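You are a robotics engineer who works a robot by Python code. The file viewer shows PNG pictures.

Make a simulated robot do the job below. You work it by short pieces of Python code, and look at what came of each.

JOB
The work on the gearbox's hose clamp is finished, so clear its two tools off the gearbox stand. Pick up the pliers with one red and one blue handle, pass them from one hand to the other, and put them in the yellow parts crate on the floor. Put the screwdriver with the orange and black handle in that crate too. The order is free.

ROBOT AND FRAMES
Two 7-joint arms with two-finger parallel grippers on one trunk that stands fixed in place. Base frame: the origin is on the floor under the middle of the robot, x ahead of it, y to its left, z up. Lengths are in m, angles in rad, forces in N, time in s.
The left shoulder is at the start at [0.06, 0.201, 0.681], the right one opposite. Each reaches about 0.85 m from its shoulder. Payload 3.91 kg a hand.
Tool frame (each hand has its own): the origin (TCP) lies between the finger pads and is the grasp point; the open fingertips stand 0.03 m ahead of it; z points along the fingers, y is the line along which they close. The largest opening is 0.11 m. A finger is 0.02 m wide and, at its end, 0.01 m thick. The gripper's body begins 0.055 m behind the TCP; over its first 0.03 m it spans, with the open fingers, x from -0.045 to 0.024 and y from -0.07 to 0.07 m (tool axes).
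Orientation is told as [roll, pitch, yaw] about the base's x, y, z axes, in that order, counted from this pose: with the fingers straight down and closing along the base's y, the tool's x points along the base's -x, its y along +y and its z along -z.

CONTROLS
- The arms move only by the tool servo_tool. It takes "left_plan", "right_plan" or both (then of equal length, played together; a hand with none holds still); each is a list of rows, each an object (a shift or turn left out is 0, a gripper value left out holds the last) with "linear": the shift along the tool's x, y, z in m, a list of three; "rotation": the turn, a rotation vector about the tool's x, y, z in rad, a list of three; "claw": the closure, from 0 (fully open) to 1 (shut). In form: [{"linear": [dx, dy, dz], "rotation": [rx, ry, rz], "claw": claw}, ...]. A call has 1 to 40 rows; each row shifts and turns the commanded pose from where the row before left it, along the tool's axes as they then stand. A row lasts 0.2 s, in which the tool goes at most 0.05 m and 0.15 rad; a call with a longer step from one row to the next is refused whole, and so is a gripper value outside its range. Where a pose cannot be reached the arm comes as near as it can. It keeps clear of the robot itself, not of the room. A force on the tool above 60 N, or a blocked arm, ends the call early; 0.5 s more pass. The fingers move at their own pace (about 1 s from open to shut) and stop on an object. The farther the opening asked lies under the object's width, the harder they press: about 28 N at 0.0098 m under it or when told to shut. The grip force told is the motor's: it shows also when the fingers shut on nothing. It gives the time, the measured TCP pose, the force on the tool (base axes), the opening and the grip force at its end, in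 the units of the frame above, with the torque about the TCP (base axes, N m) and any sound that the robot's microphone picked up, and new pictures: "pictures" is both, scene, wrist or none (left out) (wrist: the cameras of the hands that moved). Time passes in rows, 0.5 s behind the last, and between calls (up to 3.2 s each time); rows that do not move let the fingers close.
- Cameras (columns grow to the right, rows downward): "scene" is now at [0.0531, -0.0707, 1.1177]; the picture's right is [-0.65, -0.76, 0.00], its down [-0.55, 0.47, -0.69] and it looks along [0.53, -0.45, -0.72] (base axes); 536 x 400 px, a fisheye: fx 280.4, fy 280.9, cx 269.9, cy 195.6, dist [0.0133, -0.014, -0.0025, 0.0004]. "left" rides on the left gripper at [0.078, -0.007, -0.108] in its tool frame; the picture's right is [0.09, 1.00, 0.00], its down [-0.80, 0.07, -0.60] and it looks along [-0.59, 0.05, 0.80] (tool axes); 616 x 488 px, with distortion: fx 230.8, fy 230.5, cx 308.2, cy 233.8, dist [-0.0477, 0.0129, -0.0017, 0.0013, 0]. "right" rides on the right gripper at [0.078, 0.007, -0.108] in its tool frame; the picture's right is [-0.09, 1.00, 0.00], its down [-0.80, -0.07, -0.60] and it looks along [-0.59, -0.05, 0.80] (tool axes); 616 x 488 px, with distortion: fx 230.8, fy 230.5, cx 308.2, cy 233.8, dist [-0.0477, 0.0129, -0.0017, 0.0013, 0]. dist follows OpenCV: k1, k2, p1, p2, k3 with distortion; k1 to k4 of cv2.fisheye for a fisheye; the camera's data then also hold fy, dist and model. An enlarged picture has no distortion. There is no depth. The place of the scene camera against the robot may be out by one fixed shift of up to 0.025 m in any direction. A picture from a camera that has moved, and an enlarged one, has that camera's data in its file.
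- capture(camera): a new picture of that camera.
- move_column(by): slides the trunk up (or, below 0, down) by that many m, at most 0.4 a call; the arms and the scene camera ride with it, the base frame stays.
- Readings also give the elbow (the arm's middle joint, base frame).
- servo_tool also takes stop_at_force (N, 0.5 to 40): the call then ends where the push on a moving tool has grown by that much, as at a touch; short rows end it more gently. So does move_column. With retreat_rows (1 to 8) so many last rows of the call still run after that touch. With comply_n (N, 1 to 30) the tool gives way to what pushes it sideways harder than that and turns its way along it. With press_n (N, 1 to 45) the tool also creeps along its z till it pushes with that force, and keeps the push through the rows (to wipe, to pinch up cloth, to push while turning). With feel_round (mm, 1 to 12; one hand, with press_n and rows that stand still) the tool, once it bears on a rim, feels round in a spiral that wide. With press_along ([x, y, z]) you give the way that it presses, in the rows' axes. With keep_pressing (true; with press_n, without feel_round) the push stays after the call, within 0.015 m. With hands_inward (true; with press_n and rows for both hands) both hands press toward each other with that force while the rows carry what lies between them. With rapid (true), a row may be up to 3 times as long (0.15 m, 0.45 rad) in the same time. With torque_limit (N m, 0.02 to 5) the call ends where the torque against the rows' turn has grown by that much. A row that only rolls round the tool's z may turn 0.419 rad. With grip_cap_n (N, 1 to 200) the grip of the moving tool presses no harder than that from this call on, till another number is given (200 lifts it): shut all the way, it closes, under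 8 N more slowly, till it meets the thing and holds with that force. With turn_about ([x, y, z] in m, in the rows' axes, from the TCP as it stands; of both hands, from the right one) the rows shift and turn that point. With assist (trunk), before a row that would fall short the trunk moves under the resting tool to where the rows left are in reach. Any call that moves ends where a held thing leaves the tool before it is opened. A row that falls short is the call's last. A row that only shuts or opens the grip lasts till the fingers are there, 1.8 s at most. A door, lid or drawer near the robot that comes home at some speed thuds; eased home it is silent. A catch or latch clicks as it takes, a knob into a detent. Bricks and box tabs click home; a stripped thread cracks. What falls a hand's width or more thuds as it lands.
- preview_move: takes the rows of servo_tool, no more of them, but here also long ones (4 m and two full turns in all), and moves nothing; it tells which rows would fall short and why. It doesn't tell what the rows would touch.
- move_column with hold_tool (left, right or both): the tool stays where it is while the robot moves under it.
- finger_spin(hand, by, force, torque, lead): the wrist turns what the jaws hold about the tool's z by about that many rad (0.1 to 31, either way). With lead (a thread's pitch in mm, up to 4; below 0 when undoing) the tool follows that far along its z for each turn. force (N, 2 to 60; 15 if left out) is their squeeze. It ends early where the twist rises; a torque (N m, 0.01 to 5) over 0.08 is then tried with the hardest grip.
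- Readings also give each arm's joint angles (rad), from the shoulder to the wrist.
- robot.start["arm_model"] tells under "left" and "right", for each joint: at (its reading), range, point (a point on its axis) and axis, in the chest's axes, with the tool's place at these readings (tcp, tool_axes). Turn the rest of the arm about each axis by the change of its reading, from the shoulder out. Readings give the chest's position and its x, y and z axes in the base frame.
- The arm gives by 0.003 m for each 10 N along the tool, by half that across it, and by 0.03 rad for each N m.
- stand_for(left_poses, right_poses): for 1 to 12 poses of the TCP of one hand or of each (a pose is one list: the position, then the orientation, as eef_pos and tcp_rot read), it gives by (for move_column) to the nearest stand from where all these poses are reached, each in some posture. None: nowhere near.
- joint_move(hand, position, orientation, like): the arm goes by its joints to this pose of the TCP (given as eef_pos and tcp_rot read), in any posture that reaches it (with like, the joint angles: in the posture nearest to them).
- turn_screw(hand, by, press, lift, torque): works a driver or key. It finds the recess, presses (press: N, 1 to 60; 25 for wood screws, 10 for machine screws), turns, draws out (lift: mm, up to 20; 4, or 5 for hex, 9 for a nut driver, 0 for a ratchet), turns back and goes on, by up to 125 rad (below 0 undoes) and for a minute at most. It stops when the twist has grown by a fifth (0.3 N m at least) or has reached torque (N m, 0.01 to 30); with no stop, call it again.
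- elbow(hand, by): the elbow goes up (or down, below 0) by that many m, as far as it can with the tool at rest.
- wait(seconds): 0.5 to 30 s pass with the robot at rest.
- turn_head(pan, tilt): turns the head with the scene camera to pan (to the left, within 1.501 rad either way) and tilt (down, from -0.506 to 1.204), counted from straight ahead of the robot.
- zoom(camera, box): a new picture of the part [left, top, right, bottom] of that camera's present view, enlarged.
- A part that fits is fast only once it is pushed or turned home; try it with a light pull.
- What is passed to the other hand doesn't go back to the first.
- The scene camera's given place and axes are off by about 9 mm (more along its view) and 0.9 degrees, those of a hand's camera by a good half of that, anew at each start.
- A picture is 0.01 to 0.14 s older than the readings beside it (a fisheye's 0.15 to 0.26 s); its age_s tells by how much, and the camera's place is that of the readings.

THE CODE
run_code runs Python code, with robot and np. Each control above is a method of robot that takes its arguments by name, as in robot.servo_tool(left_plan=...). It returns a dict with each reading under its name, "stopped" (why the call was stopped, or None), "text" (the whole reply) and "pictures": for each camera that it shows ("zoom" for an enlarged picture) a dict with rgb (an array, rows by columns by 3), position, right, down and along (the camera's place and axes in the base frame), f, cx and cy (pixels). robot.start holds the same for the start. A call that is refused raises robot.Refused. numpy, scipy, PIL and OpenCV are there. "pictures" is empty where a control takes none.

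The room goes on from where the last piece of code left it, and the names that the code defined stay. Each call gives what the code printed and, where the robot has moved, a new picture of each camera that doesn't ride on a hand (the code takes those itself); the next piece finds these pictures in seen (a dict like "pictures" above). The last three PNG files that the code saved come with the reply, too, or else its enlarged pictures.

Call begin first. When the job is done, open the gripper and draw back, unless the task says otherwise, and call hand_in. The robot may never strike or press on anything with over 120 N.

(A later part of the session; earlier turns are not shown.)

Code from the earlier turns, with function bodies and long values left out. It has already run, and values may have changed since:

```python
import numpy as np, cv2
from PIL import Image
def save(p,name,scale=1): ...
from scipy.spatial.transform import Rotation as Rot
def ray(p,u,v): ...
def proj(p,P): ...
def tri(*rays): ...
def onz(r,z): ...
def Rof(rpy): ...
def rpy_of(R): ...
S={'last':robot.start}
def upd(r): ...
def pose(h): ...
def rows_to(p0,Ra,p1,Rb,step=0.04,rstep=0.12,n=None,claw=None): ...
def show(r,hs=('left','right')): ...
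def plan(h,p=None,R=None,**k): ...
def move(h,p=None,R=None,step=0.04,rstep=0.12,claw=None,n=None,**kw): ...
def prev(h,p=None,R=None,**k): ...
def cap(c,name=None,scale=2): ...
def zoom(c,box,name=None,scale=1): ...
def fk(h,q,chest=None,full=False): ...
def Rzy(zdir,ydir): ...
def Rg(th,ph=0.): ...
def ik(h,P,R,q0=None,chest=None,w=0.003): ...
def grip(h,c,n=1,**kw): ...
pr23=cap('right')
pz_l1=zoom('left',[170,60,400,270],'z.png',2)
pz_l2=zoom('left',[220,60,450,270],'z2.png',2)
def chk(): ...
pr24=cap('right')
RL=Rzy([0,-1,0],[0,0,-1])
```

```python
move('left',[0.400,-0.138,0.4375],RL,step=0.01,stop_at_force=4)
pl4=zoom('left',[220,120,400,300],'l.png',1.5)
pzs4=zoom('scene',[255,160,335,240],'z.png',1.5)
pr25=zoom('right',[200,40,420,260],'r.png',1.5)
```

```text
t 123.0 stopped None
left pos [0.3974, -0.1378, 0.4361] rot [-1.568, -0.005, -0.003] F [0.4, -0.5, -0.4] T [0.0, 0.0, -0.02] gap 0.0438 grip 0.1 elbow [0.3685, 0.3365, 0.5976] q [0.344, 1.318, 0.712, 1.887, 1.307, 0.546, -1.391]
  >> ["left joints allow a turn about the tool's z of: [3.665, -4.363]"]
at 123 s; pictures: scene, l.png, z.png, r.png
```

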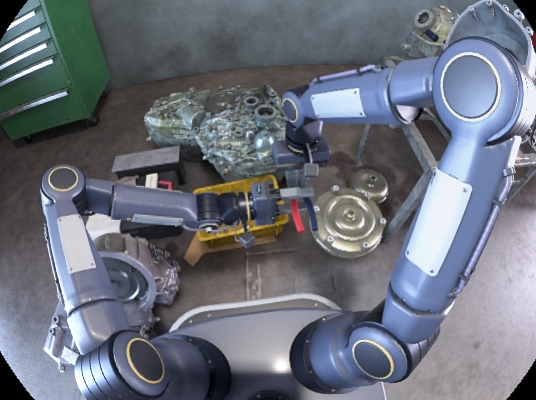

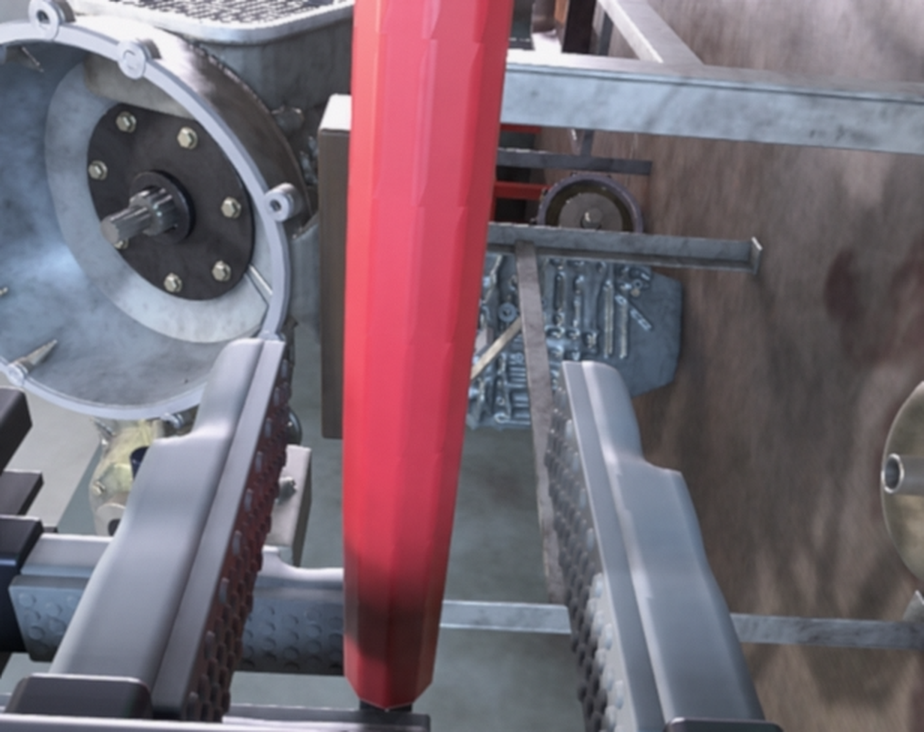

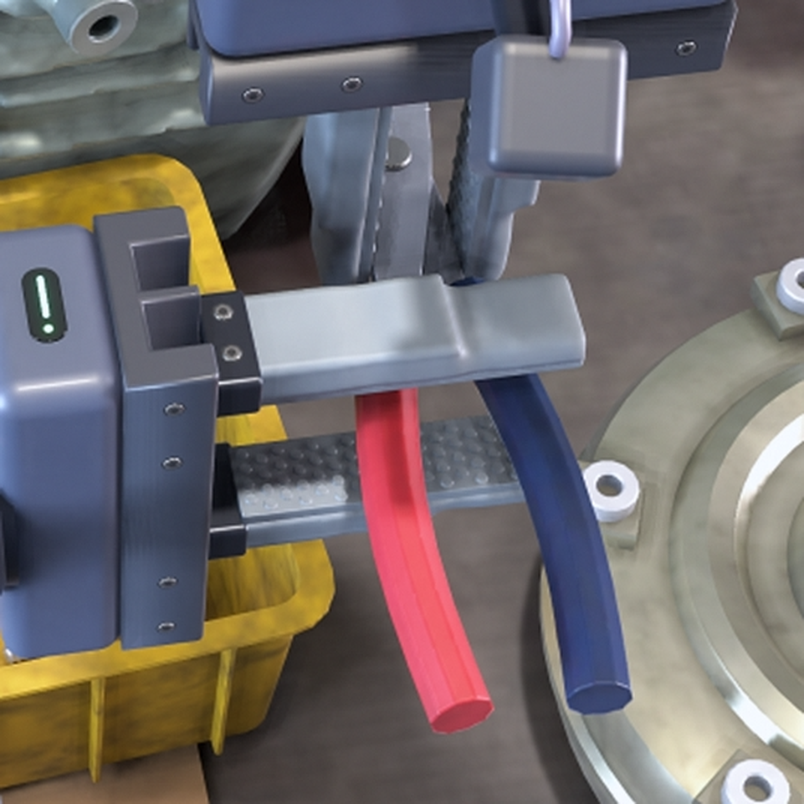

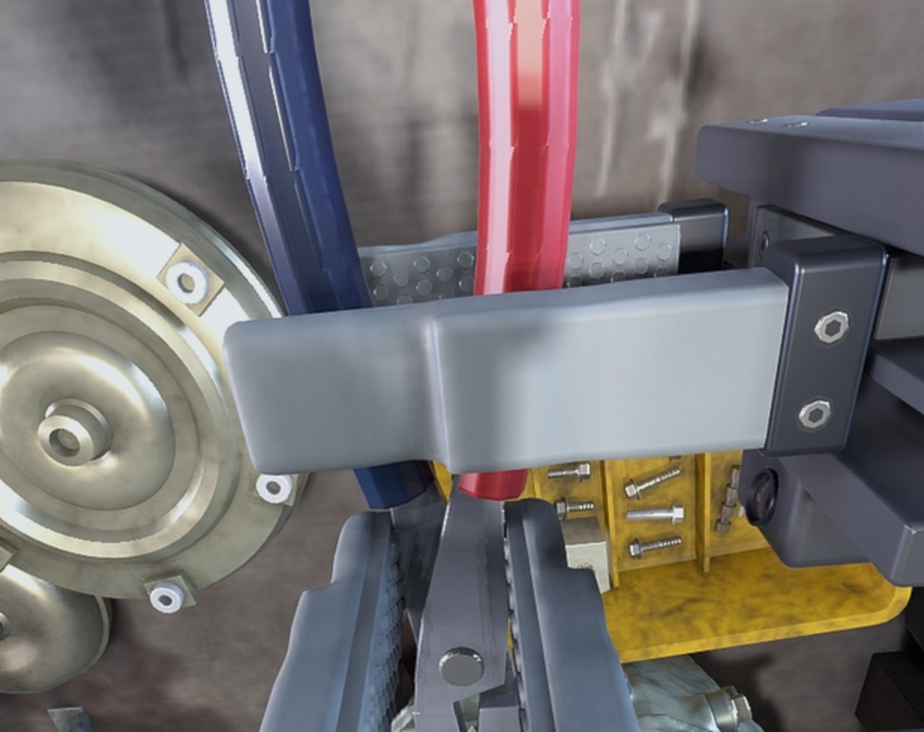

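```python
P,R=pose('left')
move('left',P+[0.001,0,0.0015],R)
grip('left',0.8)
pl5=zoom('left',[220,120,400,300],'l0.png',1.2)
r=grip('left',1.0,n=3,grip_cap_n=6);show(r,('right',))
r=grip('left',1.0,n=4,grip_cap_n=200);show(r,('right',))
pr26=zoom('right',[200,40,420,260],'r.png',1.5)
pl6=zoom('left',[220,120,400,300],'l.png',1.2)
```

```text
t 123.5 stopped None
left pos [0.4007, -0.1365, 0.4365] rot [-1.567, -0.006, -0.002] F [0.0, 1.3, 0.2] T [0.02, 0.0, -0.01] gap 0.0438 grip 0.1 elbow [0.3652, 0.335, 0.5998] q [0.342, 1.312, 0.712, 1.883, 1.304, 0.55, -1.379]
  >> ["left joints allow a turn about the tool's z of: [3.665, -4.363]"]
t 124.3 stopped None
left pos [0.4005, -0.1363, 0.4365] rot [-1.567, -0.004, -0.002] F [0.2, -1.2, -0.3] T [0.0, 0.02, -0.02] gap 0.0217 grip 0.0 elbow [0.3652, 0.335, 0.5998] q [0.342, 1.311, 0.712, 1.885, 1.304, 0.55, -1.379]
  >> ["left joints allow a turn about the tool's z of: [3.665, -4.363]"]
t 126.5 stopped None
left pos [0.4005, -0.1377, 0.4373] rot [-1.562, -0.001, -0.001] F [1.5, 0.8, 0.0] T [0.16, -0.09, -0.02] gap 0.0148 grip 4.7 elbow [0.3699, 0.3346, 0.6002] q [0.339, 1.309, 0.712, 1.885, 1.306, 0.545, -1.375]
  >> ["left joints allow a turn about the tool's z of: [3.665, -4.363]"]
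t 126.5 stopped None
right pos [0.4421, -0.1403, 0.4604] rot [0.001, 0.002, -0.003] F [-1.2, 0.9, -2.9] T [-0.13, 0.01, 0.0] gap 0.0217 grip 26.9 elbow [0.2163, -0.2432, 0.8542] q [-0.393, 0.513, -0.194, 1.808, -0.307, 0.93, 0.419]
  >> ["left joints allow a turn about the tool's z of: [3.665, -4.363]"]
t 127.4 stopped None
left pos [0.4006, -0.1376, 0.4368] rot [-1.559, -0.006, -0.002] F [1.9, -0.9, 0.8] T [0.23, -0.07, 0.01] gap 0.0141 grip 28.1 elbow [0.3699, 0.3346, 0.6002] q [0.337, 1.307, 0.712, 1.885, 1.306, 0.541, -1.379]
  >> ["left joints allow a turn about the tool's z of: [3.665, -4.363]"]
t 127.4 stopped None
right pos [0.4422, -0.1403, 0.4601] rot [-0.001, 0.002, -0.003] F [-0.6, 1.1, -3.5] T [-0.22, -0.04, -0.04] gap 0.0217 grip 27.2 elbow [0.2135, -0.2421, 0.8538] q [-0.394, 0.515, -0.195, 1.81, -0.309, 0.93, 0.422]
  >> ["left joints allow a turn about the tool's z of: [3.665, -4.363]"]
at 127 s; pictures: scene, l0.png, r.png, l.png
```

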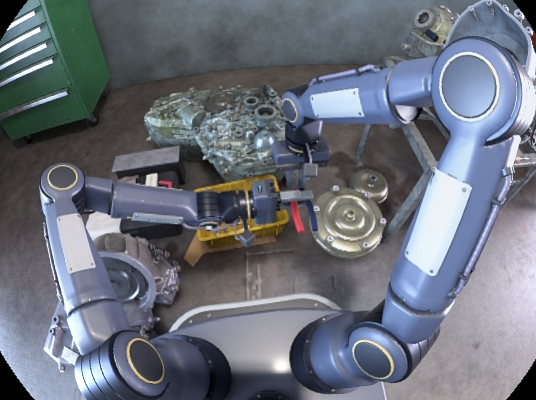

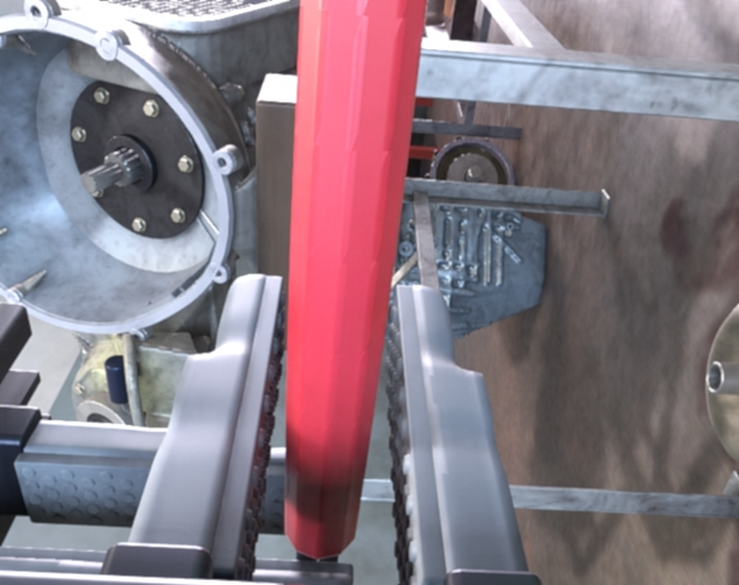

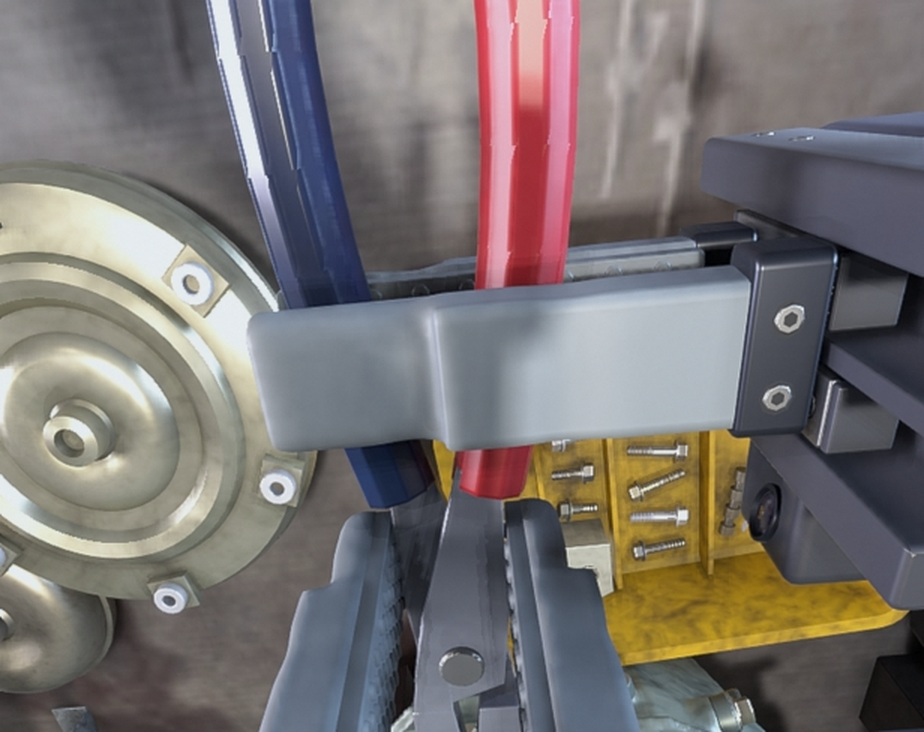

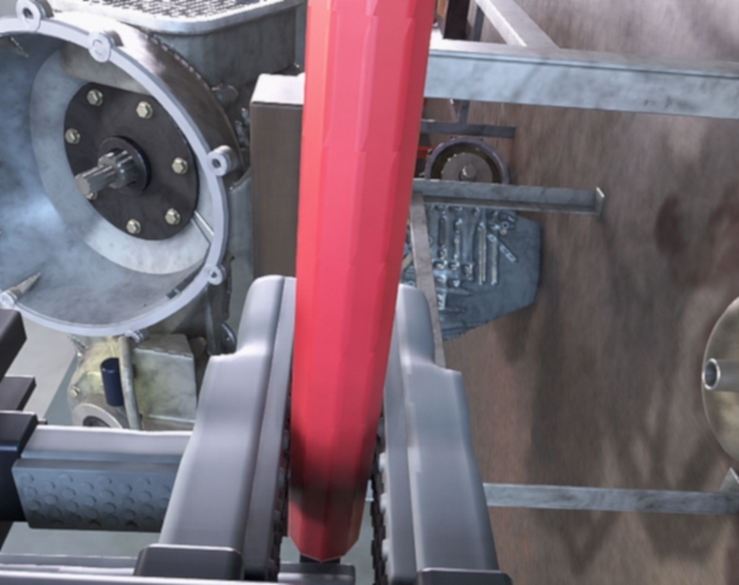

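```python
r=grip('right',0.6,n=2);show(r,('left',))
r=upd(robot.wait(seconds=1.5));show(r)
assert r['left_finger_gap']>0.01
P,R=pose('right')
move('right',P+[0,0,0.07],R,step=0.015)
move('right',[0.33,-0.40,0.58],R,step=0.04)
pl7=zoom('left',[220,120,400,300],'l.png',1.2)
pzs5=zoom('scene',[235,140,345,250],'z.png',1.5)
show(S['last'],('left',))
```

```text
t 128.4 stopped None
right pos [0.4426, -0.1402, 0.4602] rot [-0.001, 0.002, -0.003] F [-0.1, -0.2, -0.2] T [0.02, -0.01, 0.0] gap 0.0445 grip 0.1 elbow [0.2159, -0.2408, 0.8545] q [-0.394, 0.515, -0.195, 1.806, -0.307, 0.932, 0.421]
  >> ["right joints allow a turn about the tool's z of: [3.665, -3.84]"]
t 128.4 stopped None
left pos [0.399, -0.1387, 0.4363] rot [-1.567, -0.005, -0.003] F [0.1, -1.0, -0.6] T [0.03, -0.01, -0.01] gap 0.0141 grip 28.4 elbow [0.3683, 0.3319, 0.599] q [0.34, 1.312, 0.712, 1.883, 1.304, 0.546, -1.379]
  >> ["right joints allow a turn about the tool's z of: [3.665, -3.84]"]
t 129.9 stopped None
left pos [0.4004, -0.1377, 0.4365] rot [-1.567, -0.005, -0.003] F [-0.2, -0.4, -0.2] T [0.02, 0.0, -0.02] gap 0.0141 grip 28.7 elbow [0.3712, 0.3336, 0.5994] q [0.339, 1.312, 0.71, 1.881, 1.302, 0.548, -1.377]
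right pos [0.4425, -0.1402, 0.4601] rot [-0.001, 0.004, -0.003] F [-0.2, -0.4, 0.4] T [0.0, -0.01, -0.03] gap 0.0445 grip 0.0 elbow [0.2159, -0.2408, 0.8545] q [-0.394, 0.515, -0.195, 1.806, -0.307, 0.932, 0.421]
t 132.1 stopped None
right pos [0.4413, -0.1406, 0.5302] rot [-0.001, 0.004, -0.003] F [0.2, 0.1, 1.2] T [0.0, 0.0, 0.02] gap 0.0445 grip 0.0 elbow [0.1832, -0.2521, 0.8688] q [-0.442, 0.41, -0.178, 1.712, -0.293, 1.143, 0.415]
  >> ["right joints allow a turn about the tool's z of: [3.84, -3.665]"]
t 134.7 stopped None
right pos [0.3305, -0.3986, 0.5754] rot [-0.001, 0.004, -0.003] F [0.2, 0.2, -0.4] T [-0.03, 0.01, -0.04] gap 0.0445 grip 0.1 elbow [0.0434, -0.3193, 0.8715] q [-0.077, -0.052, -0.435, 1.801, -0.367, 1.281, -0.269]
  >> ["right joints allow a turn about the tool's z of: [3.142, -2.618]"]
t 134.7 stopped None
left pos [0.4003, -0.1379, 0.4364] rot [-1.563, -0.003, -0.004] F [0.9, -0.1, -0.1] T [-0.03, 0.0, -0.02] gap 0.0141 grip 27.9 elbow [0.3712, 0.3336, 0.5994] q [0.339, 1.312, 0.71, 1.881, 1.302, 0.548, -1.375]
  >> ["right joints allow a turn about the tool's z of: [3.142, -2.618]"]
at 135 s; pictures: scene, l.png, z.png
```

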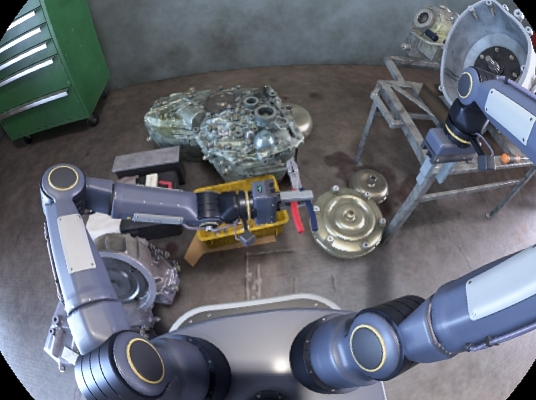

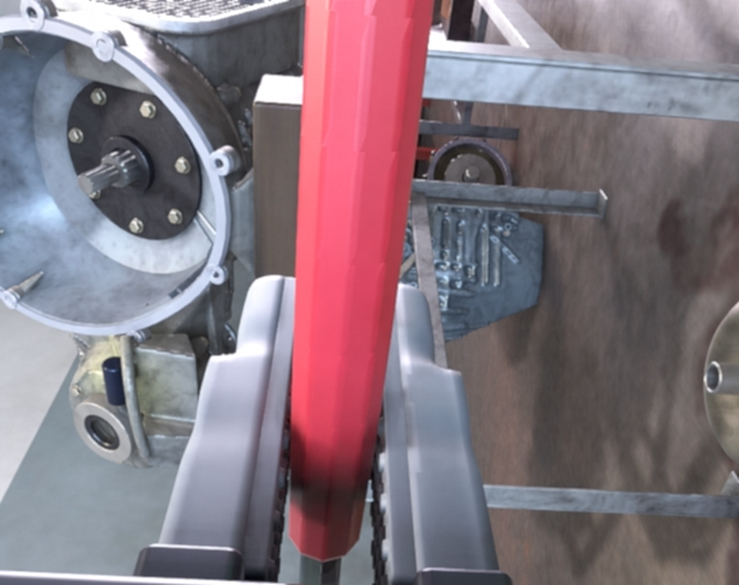

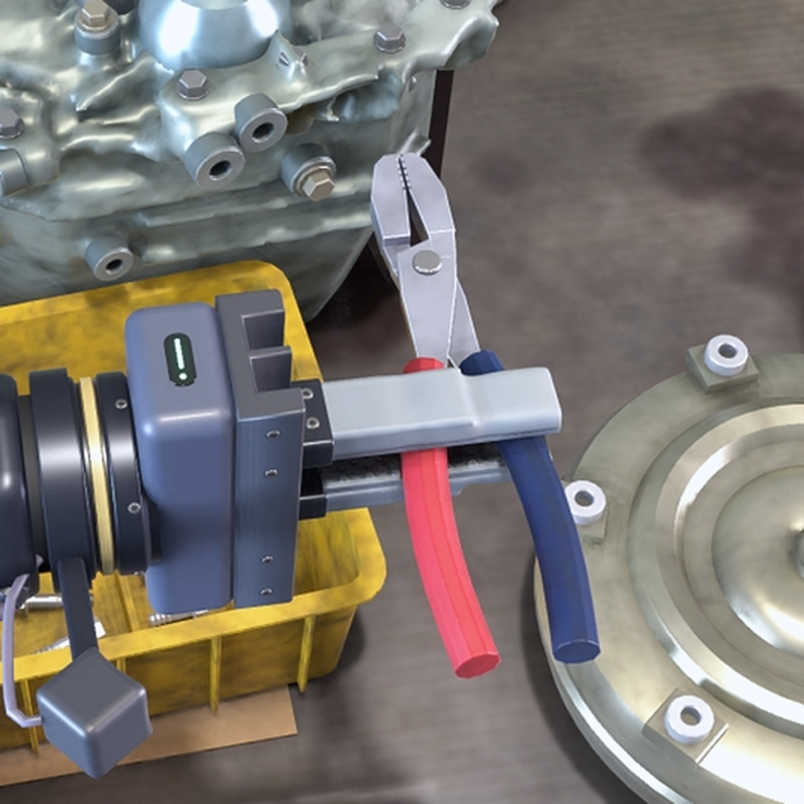

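```python
u=np.array([-0.1,0.995,0]);u/=np.linalg.norm(u);v=np.array([u[1],-u[0],0])
def Rc(ph,pit):
    ph=np.radians(ph);pit=np.radians(pit)
    z=np.array([0,0,-1.])*np.cos(ph)+v*np.sin(ph); y=v*np.cos(ph)+np.array([0,0,1.])*np.sin(ph)
    R=Rzy(z,y); return R@Rot.from_rotvec([0,pit,0]).as_matrix()
RC=Rc(6,4); print(RC, 'jaw dir',-RC[:,0])
def chkl():
    r=S['last']; assert r['stopped'] is None and r['left_finger_gap']>0.01, 'stop'
move('left',[0.47,-0.02,0.38],Rof([0,0,0]),step=0.02,rstep=0.08);chkl()
move('left',[0.58,0.0,0.26],RC,step=0.02,rstep=0.08);chkl()
prev('left',[0.609,0.0,0.066],RC)
move('left',[0.607,0.0,0.18],RC,step=0.015);chkl()
pl8=cap('left','l.png')
pzs6=zoom('scene',[180,150,300,270],'z.png',1.5)
```

```text
[[-0.10701015  0.98953692  0.09677561]
 [ 0.99183468  0.09945095  0.07983408]
 [ 0.06937434  0.10452846 -0.99209929]] jaw dir [ 0.10701015 -0.99183468 -0.06937434]
t 139.2 stopped None
left pos [0.4703, -0.0202, 0.3808] rot [-0.004, -0.001, -0.001] F [-0.8, 0.4, 0.5] T [-0.02, 0.01, -0.04] gap 0.0141 grip 27.7 elbow [0.2445, 0.0487, 0.7947] q [-0.878, 1.037, -0.597, 1.545, 0.274, 0.845, 0.297]
  >> ["left joints allow a turn about the tool's z of: [4.189, -3.142]"]
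t 144.4 stopped None
left pos [0.5802, 0.002, 0.2592] rot [0.104, 0.074, -1.457] F [0.4, -0.7, -0.8] T [-0.01, 0.0, 0.0] gap 0.0141 grip 27.9 elbow [0.35, 0.0759, 0.6753] q [-0.499, 1.365, -0.321, 1.108, -0.175, 0.775, -0.932]
  >> ["left joints allow a turn about the tool's z of: [2.443, -4.538]"]
every row is in reach
t 145.9 stopped None
left pos [0.6071, -0.0001, 0.1806] rot [0.104, 0.067, -1.465] F [-0.6, -0.2, -0.1] T [-0.01, -0.02, 0.0] gap 0.0141 grip 28.2 elbow [0.3737, 0.0757, 0.5924] q [-0.393, 1.6, -0.302, 0.826, -0.183, 0.794, -0.963]
  >> ["left joints allow a turn about the tool's z of: [2.269, -4.363]"]
at 146 s; pictures: scene, l.png, z.png
```

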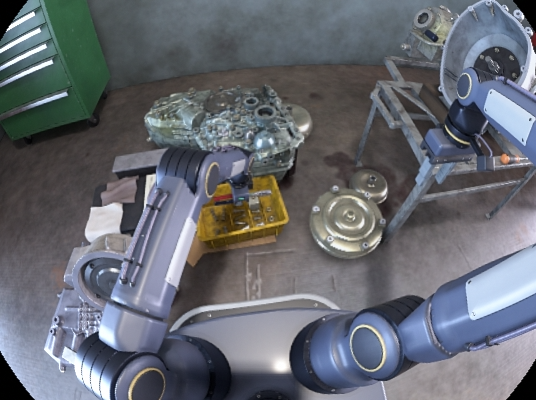

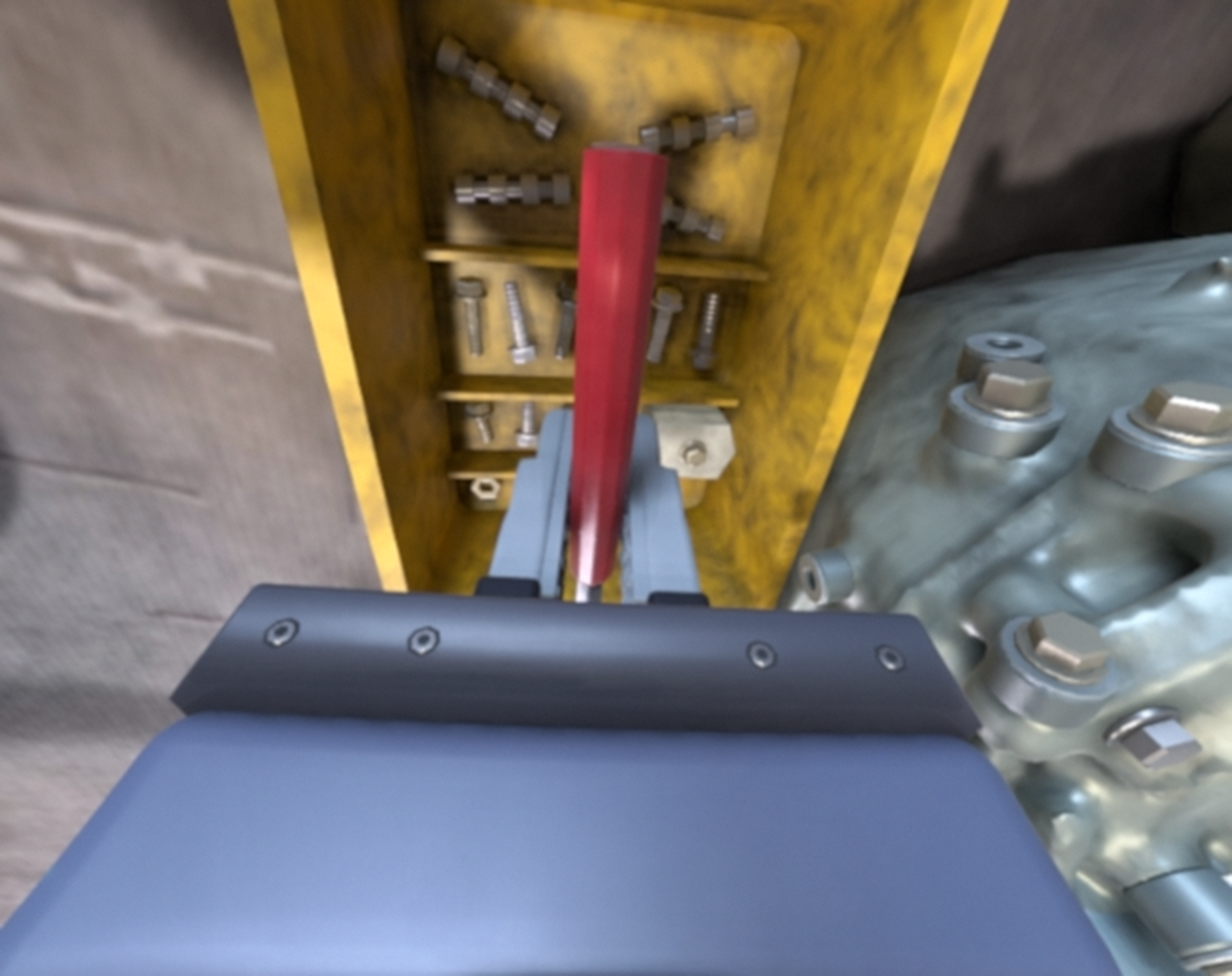

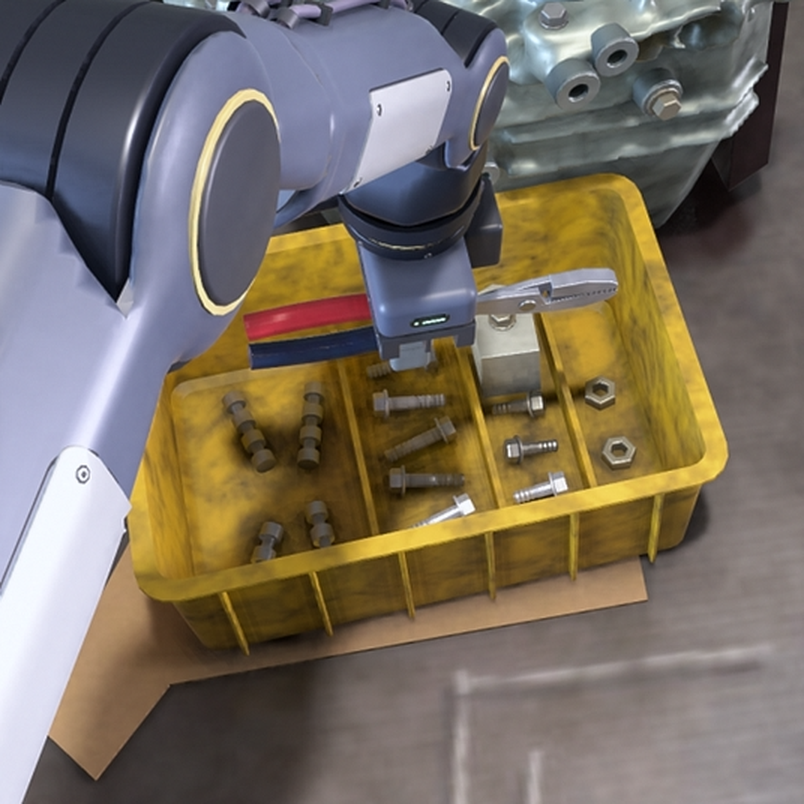

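```python
print(onz(ray(pl8,300/2,150/2),0.115),onz(ray(pl8,395/2,520/2),0.115),onz(ray(pl8,430/2,256/2),0.04),onz(ray(pl8,445/2,396/2),0.04))
move('left',[0.609,0.0,0.095],RC,step=0.008,stop_at_force=4);chkl()
move('left',[0.609,0.0,0.055],RC,step=0.002,stop_at_force=2.5)
pl9=cap('left','l.png',1.5)
pzs7=zoom('scene',[180,150,300,270],'z.png',1.5)
```

```text
[0.5049 0.0597 0.115 ] [ 0.5241 -0.0845  0.115 ] [0.5262 0.0213 0.04  ] [ 0.5331 -0.0532  0.04  ]
t 149.9 stopped None
left pos [0.6097, -0.0007, 0.0963] rot [0.104, 0.067, -1.465] F [-0.1, 0.0, 0.1] T [-0.02, -0.01, 0.01] gap 0.0141 grip 28.0 elbow [0.3682, 0.0779, 0.5021] q [-0.302, 1.857, -0.304, 0.531, -0.195, 0.817, -0.969]
  >> ["left joints allow a turn about the tool's z of: [2.094, -4.189]"]
t 154.3 stopped stopped in row 20 (left hand): the force on the tool changed by as much as was asked; the commanded pose now lies on the row's line, as far along as the tool got
left pos [0.6095, 0.0002, 0.0622] rot [0.103, 0.074, -1.466] F [-1.1, -0.5, -0.1] T [0.08, -0.04, 0.03] gap 0.0141 grip 27.8 elbow [0.3552, 0.0822, 0.4482] q [-0.244, 2.012, -0.311, 0.284, -0.204, 0.902, -0.983]
  >> ["left joints allow a turn about the tool's z of: [2.094, -4.014]", "stopped in row 20 (left hand): the force on the tool changed by as much as was asked; the commanded pose now lies on the row's line, as far along as the tool got"]
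at 154 s; pictures: scene, l.png, z.png
```

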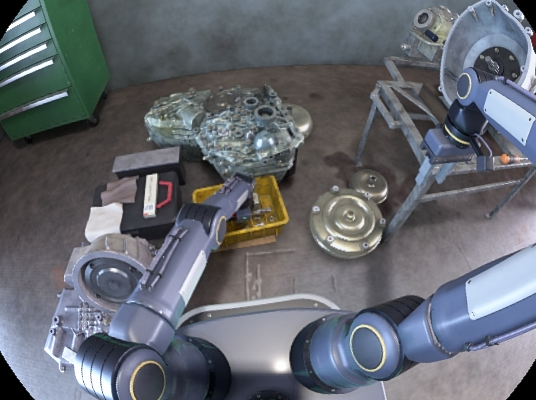

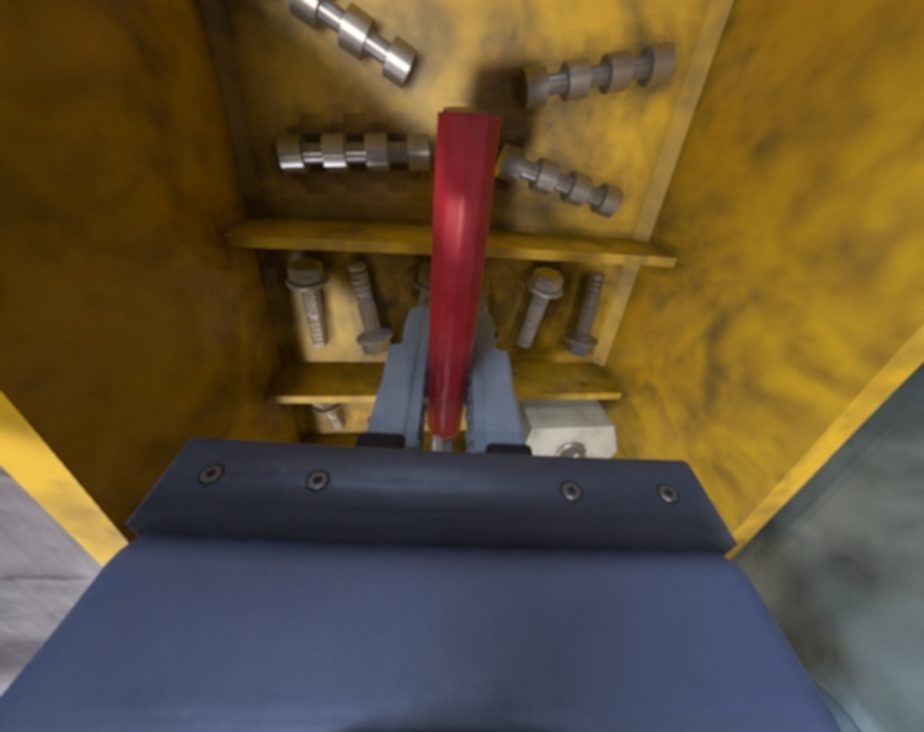

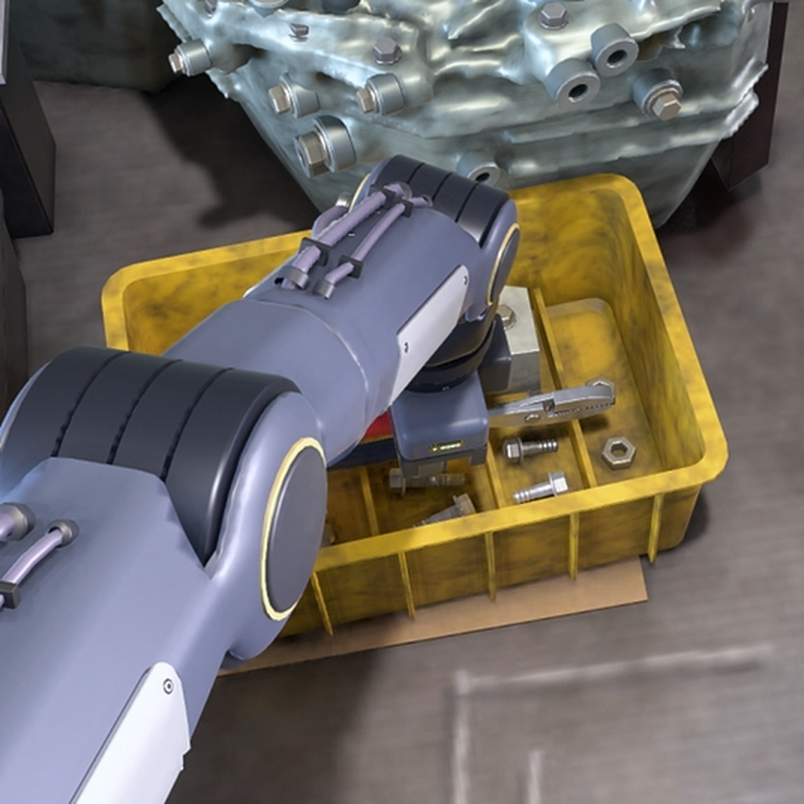

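```python
grip('left',0.80)
P,R=pose('left')
move('left',P+[-0.002,0,0.008],R,step=0.003)
save(cap('left'),'l0.png',1.2)
rows=[{'linear':(R.T@(-v*0.0006)).tolist(),'claw':float(c)} for c in np.linspace(0.77,0.36,12)]
r=upd(robot.servo_tool(left_plan=rows));show(r,('left',))
pl10=cap('left','l.png',1.5)
```

```text
t 155.3 stopped None
left pos [0.6089, 0.0001, 0.0614] rot [0.104, 0.076, -1.466] F [-0.5, 0.7, 0.1] T [0.01, 0.0, 0.05] gap 0.0223 grip 0.1 elbow [0.3565, 0.0835, 0.4496] q [-0.246, 2.009, -0.311, 0.293, -0.204, 0.899, -0.981]
  >> ["left joints allow a turn about the tool's z of: [2.094, -4.014]"]
t 156.2 stopped None
left pos [0.6081, 0.0018, 0.0705] rot [0.104, 0.076, -1.466] F [-0.4, 0.9, -0.6] T [0.01, -0.01, -0.02] gap 0.0223 grip 0.2 elbow [0.3618, 0.0809, 0.4668] q [-0.269, 1.951, -0.309, 0.403, -0.204, 0.852, -0.97]
  >> ["left joints allow a turn about the tool's z of: [2.094, -4.189]"]
t 159.8 stopped None
left pos [0.6006, -0.0005, 0.0696] rot [0.104, 0.075, -1.465] F [1.2, 0.0, 0.3] T [0.01, 0.0, -0.01] gap 0.0708 grip 0.0 elbow [0.3645, 0.0774, 0.4786] q [-0.286, 1.925, -0.311, 0.473, -0.206, 0.81, -0.951]
  >> ["left joints allow a turn about the tool's z of: [2.094, -4.189]"]
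at 160 s; pictures: scene, l0.png, l.png
```

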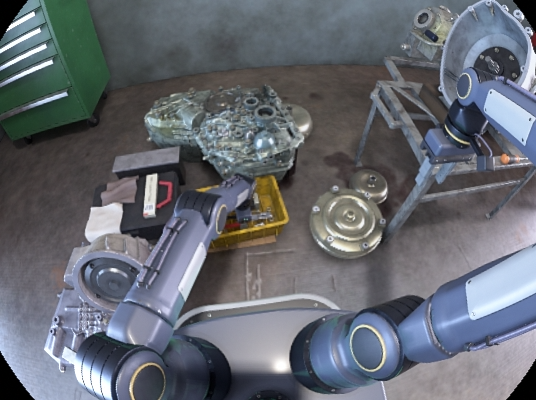

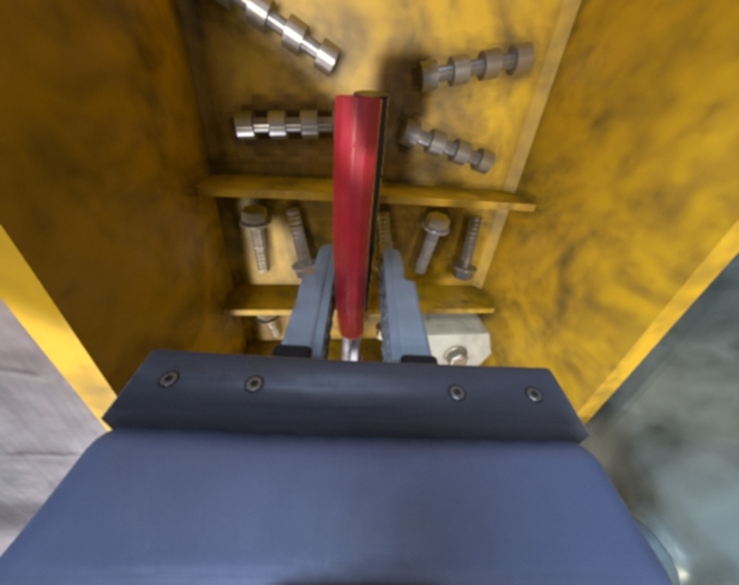

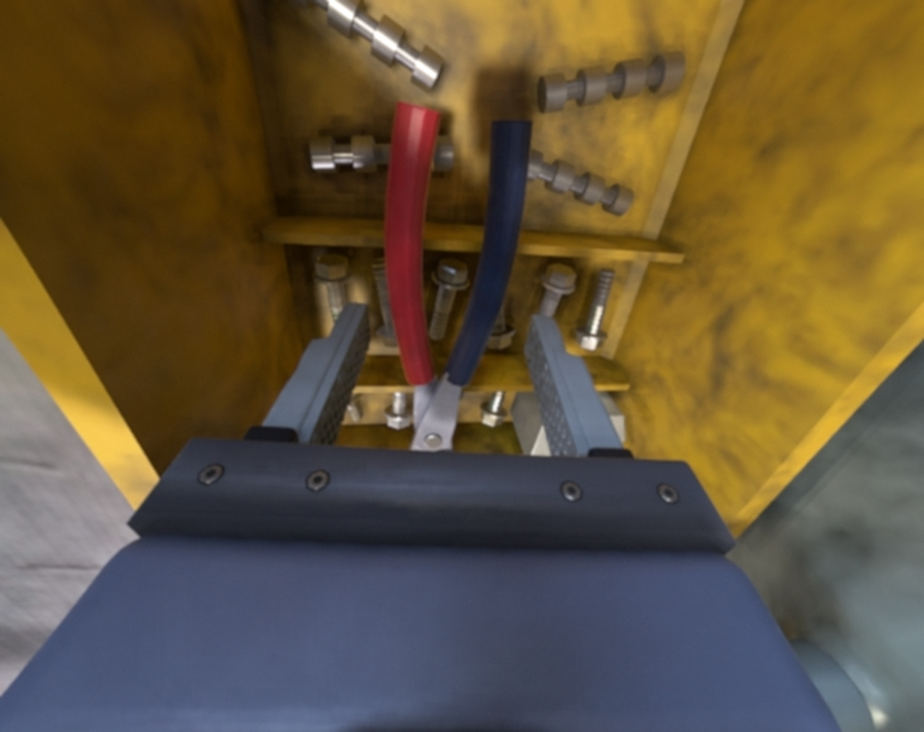

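```python
RC2=Rc(2,0)
move('left',[0.598,-0.002,0.0725],RC2,step=0.003,rstep=0.025,stop_at_force=4)
P,R=pose('left')
move('left',P-v*0.028,RC2,step=0.003,stop_at_force=5)
save(cap('left'),'l0.png',1.2)
P,R=pose('left')
move('left',P+v*0.004+[0,0,0.002],RC2,step=0.003)
P,R=pose('left')
move('left',P+[0,0,0.12],RC2,step=0.015)
pl11=cap('left','l.png',1.5)
```

```text
t 161.2 stopped None
left pos [0.5996, -0.0008, 0.0729] rot [0.035, -0.002, -1.471] F [0.6, 0.3, -0.2] T [0.0, -0.04, -0.02] gap 0.0708 grip 0.1 elbow [0.3684, 0.0943, 0.4804] q [-0.236, 1.908, -0.234, 0.463, -0.168, 0.84, -1.054]
  >> ["left joints allow a turn about the tool's z of: [2.094, -4.189]"]
t 163.9 stopped stopped in row 10 (left hand): the force on the tool changed by as much as was asked; the commanded pose now lies on the row's line, as far along as the tool got
left pos [0.5733, -0.0026, 0.0722] rot [0.038, -0.002, -1.472] F [0.4, -0.8, -0.3] T [-0.01, -0.01, -0.02] gap 0.0707 grip 0.1 elbow [0.3745, 0.0849, 0.5081] q [-0.281, 1.826, -0.241, 0.684, -0.171, 0.709, -1.011]
  >> ["left joints allow a turn about the tool's z of: [2.269, -4.363]", "stopped in row 10 (left hand): the force on the tool changed by as much as was asked; the commanded pose now lies on the row's line, as far along as the tool got"]
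t 164.7 stopped None
left pos [0.5792, -0.0041, 0.0745] rot [0.036, -0.002, -1.472] F [-0.3, -0.1, 0.1] T [-0.02, 0.0, 0.02] gap 0.0708 grip 0.1 elbow [0.3753, 0.0863, 0.506] q [-0.274, 1.833, -0.237, 0.656, -0.171, 0.73, -1.018]
  >> ["left joints allow a turn about the tool's z of: [2.094, -4.363]"]
t 166.8 stopped None
left pos [0.5781, -0.005, 0.1954] rot [0.033, 0.0, -1.472] F [-0.3, 0.1, 0.7] T [0.01, -0.02, 0.03] gap 0.0708 grip 0.2 elbow [0.3756, 0.094, 0.6236] q [-0.375, 1.499, -0.222, 0.988, -0.176, 0.754, -0.993]
  >> ["left joints allow a turn about the tool's z of: [2.269, -4.538]"]
at 167 s; pictures: scene, l0.png, l.png
```

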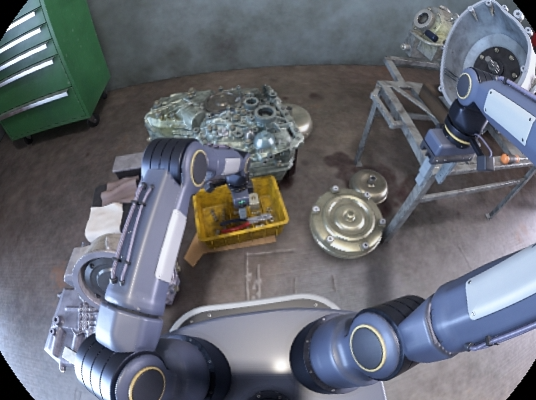

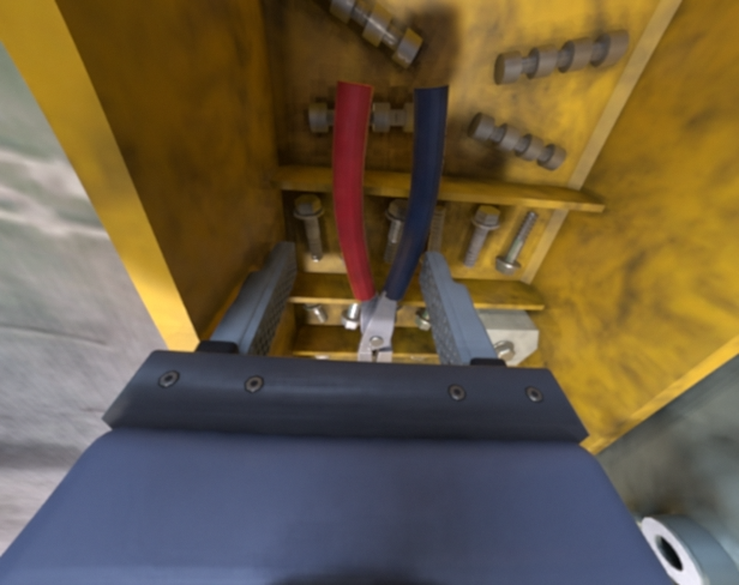

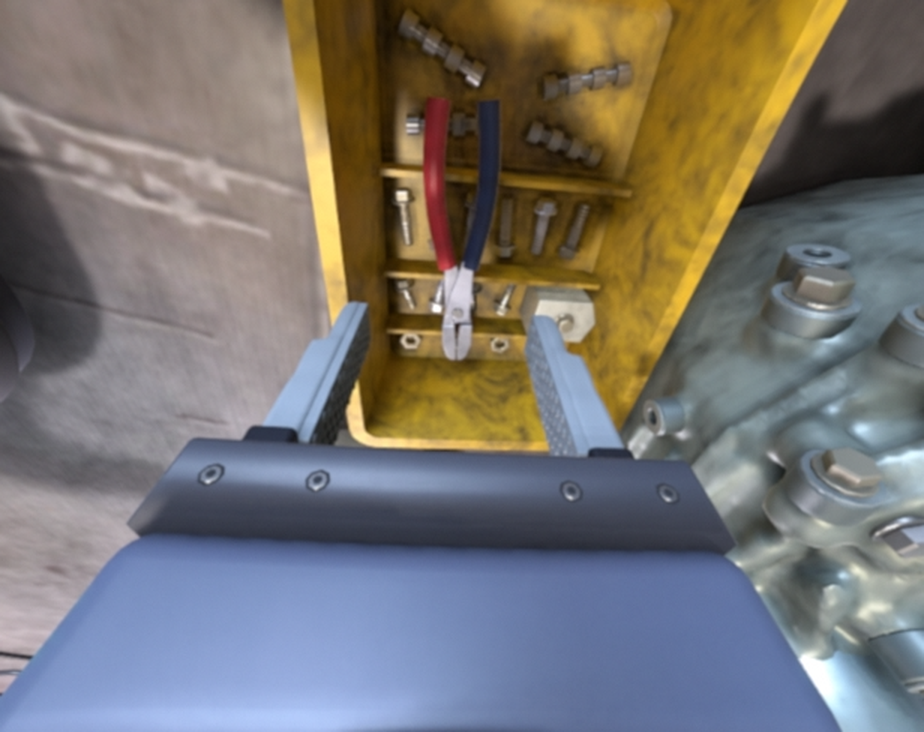

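```python
move('left',[0.52,0.05,0.33],RC2,step=0.03)
move('left',[0.42,0.22,0.50],Rof([0,0,0]),step=0.04)
r=upd(robot.move_column(by=0.06));print(r['chest position'])
r=upd(robot.turn_head(pan=-0.9,tilt=0.7))
move('right',[0.33,-0.52,0.62],Rg(25,10),step=0.03)
move('right',[0.37,-0.66,0.57],Rg(45,20),step=0.02)
for th,ph in [(45,20),(50,20),(50,10),(55,10),(40,25)]:
    print(th,ph,ik('right',np.array([0.427,-0.885,0.475]),Rg(th,ph)));prev('right',[0.427,-0.885,0.475],Rg(th,ph))
pr27=cap('right','r.png')
```

```text
t 168.6 stopped None
left pos [0.5182, 0.0497, 0.3308] rot [0.035, -0.001, -1.464] F [-0.4, -0.2, -0.4] T [0.0, -0.01, 0.02] gap 0.0708 grip 0.2 elbow [0.3197, 0.1389, 0.7667] q [-0.464, 1.028, -0.264, 1.499, -0.183, 0.714, -1.009]
  >> ["left joints allow a turn about the tool's z of: [2.443, -4.887]"]
t 171.5 stopped None
left pos [0.4206, 0.2198, 0.5012] rot [-0.002, 0.003, -0.005] F [0.1, 1.0, -0.4] T [0.01, 0.0, 0.02] gap 0.0708 grip 0.0 elbow [0.1614, 0.2217, 0.8811] q [-0.742, 0.421, -0.824, 1.854, -0.054, 0.983, -0.007]
  >> ["left joints allow a turn about the tool's z of: [3.316, -4.014]"]
[0.0008, -0.0003, 0.6175]
t 177.8 stopped None
right pos [0.3301, -0.5206, 0.6194] rot [-0.19, 0.432, 1.491] F [0.6, 0.2, -0.3] T [0.02, -0.03, -0.02] gap 0.0445 grip 0.0 elbow [0.0394, -0.3209, 0.937] q [-0.023, -0.063, -0.571, 1.894, -0.812, 0.845, -1.705]
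  >> ["right joints allow a turn about the tool's z of: [4.712, -1.222]"]
t 180.0 stopped None
right pos [0.3704, -0.6583, 0.57] rot [-0.477, 0.724, 1.241] F [0.0, 0.5, 0.7] T [0.03, 0.01, 0.02] gap 0.0445 grip 0.1 elbow [0.1788, -0.3208, 0.9114] q [0.096, 0.367, -0.876, 1.756, -1.292, 0.222, -1.093]
  >> ["right joints allow a turn about the tool's z of: [6.283, -1.92]"]
45 20 (array([ 0.74,  1.23, -1.4 ,  0.55, -1.91, -0.6 ,  0.37]), 0.0003, 0.001)
every row is in reach
50 20 (array([ 0.69,  1.25, -1.44,  0.63, -1.89, -0.49,  0.36]), 0.0003, 0.001)
every row is in reach
50 10 (array([ 0.93,  1.06, -0.16,  0.51, -0.74,  0.56, -2.02]), 0.0003, 0.001)
every row is in reach
55 10 (array([ 0.88,  1.05, -0.29,  0.59, -0.85,  0.47, -1.8 ]), 0.0003, 0.001)
every row is in reach
40 25 (array([ 0.8 ,  1.19, -1.29,  0.52, -1.86, -0.65,  0.3 ]), 0.0004, 0.001)
every row is in reach
at 180 s; pictures: scene, r.png
```

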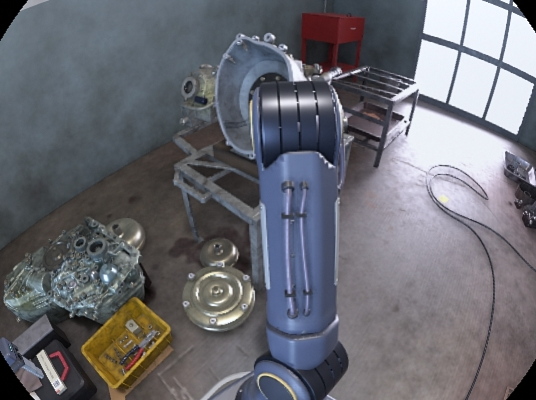

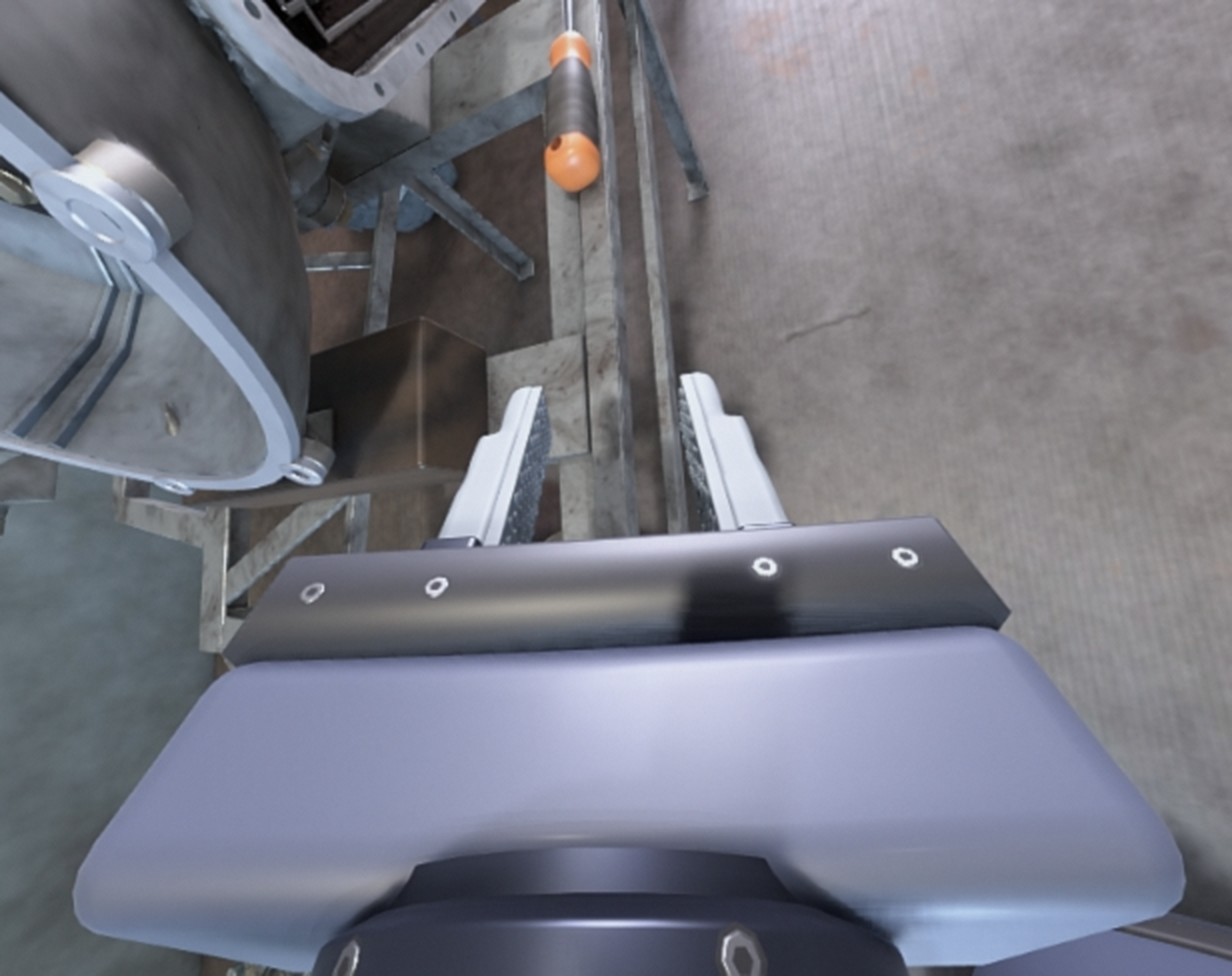

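```python
Rs=Rg(50,17)
move('right',[0.39,-0.74,0.55],Rs,step=0.012,claw=0.42)
pr28=cap('right','r0.png')
move('right',[0.405,-0.80,0.545],Rs,step=0.012,stop_at_force=5)
pr29=cap('right','r.png')
```

```text
t 182.0 stopped None
right pos [0.3897, -0.7412, 0.5499] rot [-0.444, 0.82, 1.239] F [-1.0, -1.0, 0.0] T [-0.02, 0.01, -0.03] gap 0.0632 grip 0.0 elbow [0.2306, -0.3631, 0.864] q [0.387, 0.569, -0.716, 1.464, -1.155, 0.211, -1.239]
  >> ["right joints allow a turn about the tool's z of: [6.283, -1.92]"]
t 184.8 stopped None
right pos [0.4056, -0.7988, 0.5445] rot [-0.442, 0.82, 1.237] F [1.0, 0.2, -0.7] T [0.03, -0.05, 0.0] gap 0.0632 grip 0.1 elbow [0.2175, -0.4147, 0.8272] q [0.686, 0.646, -0.398, 1.19, -0.96, 0.312, -1.564]
  >> ["right joints allow a turn about the tool's z of: [6.109, -1.571]"]
at 185 s; pictures: scene, r0.png, r.png
```

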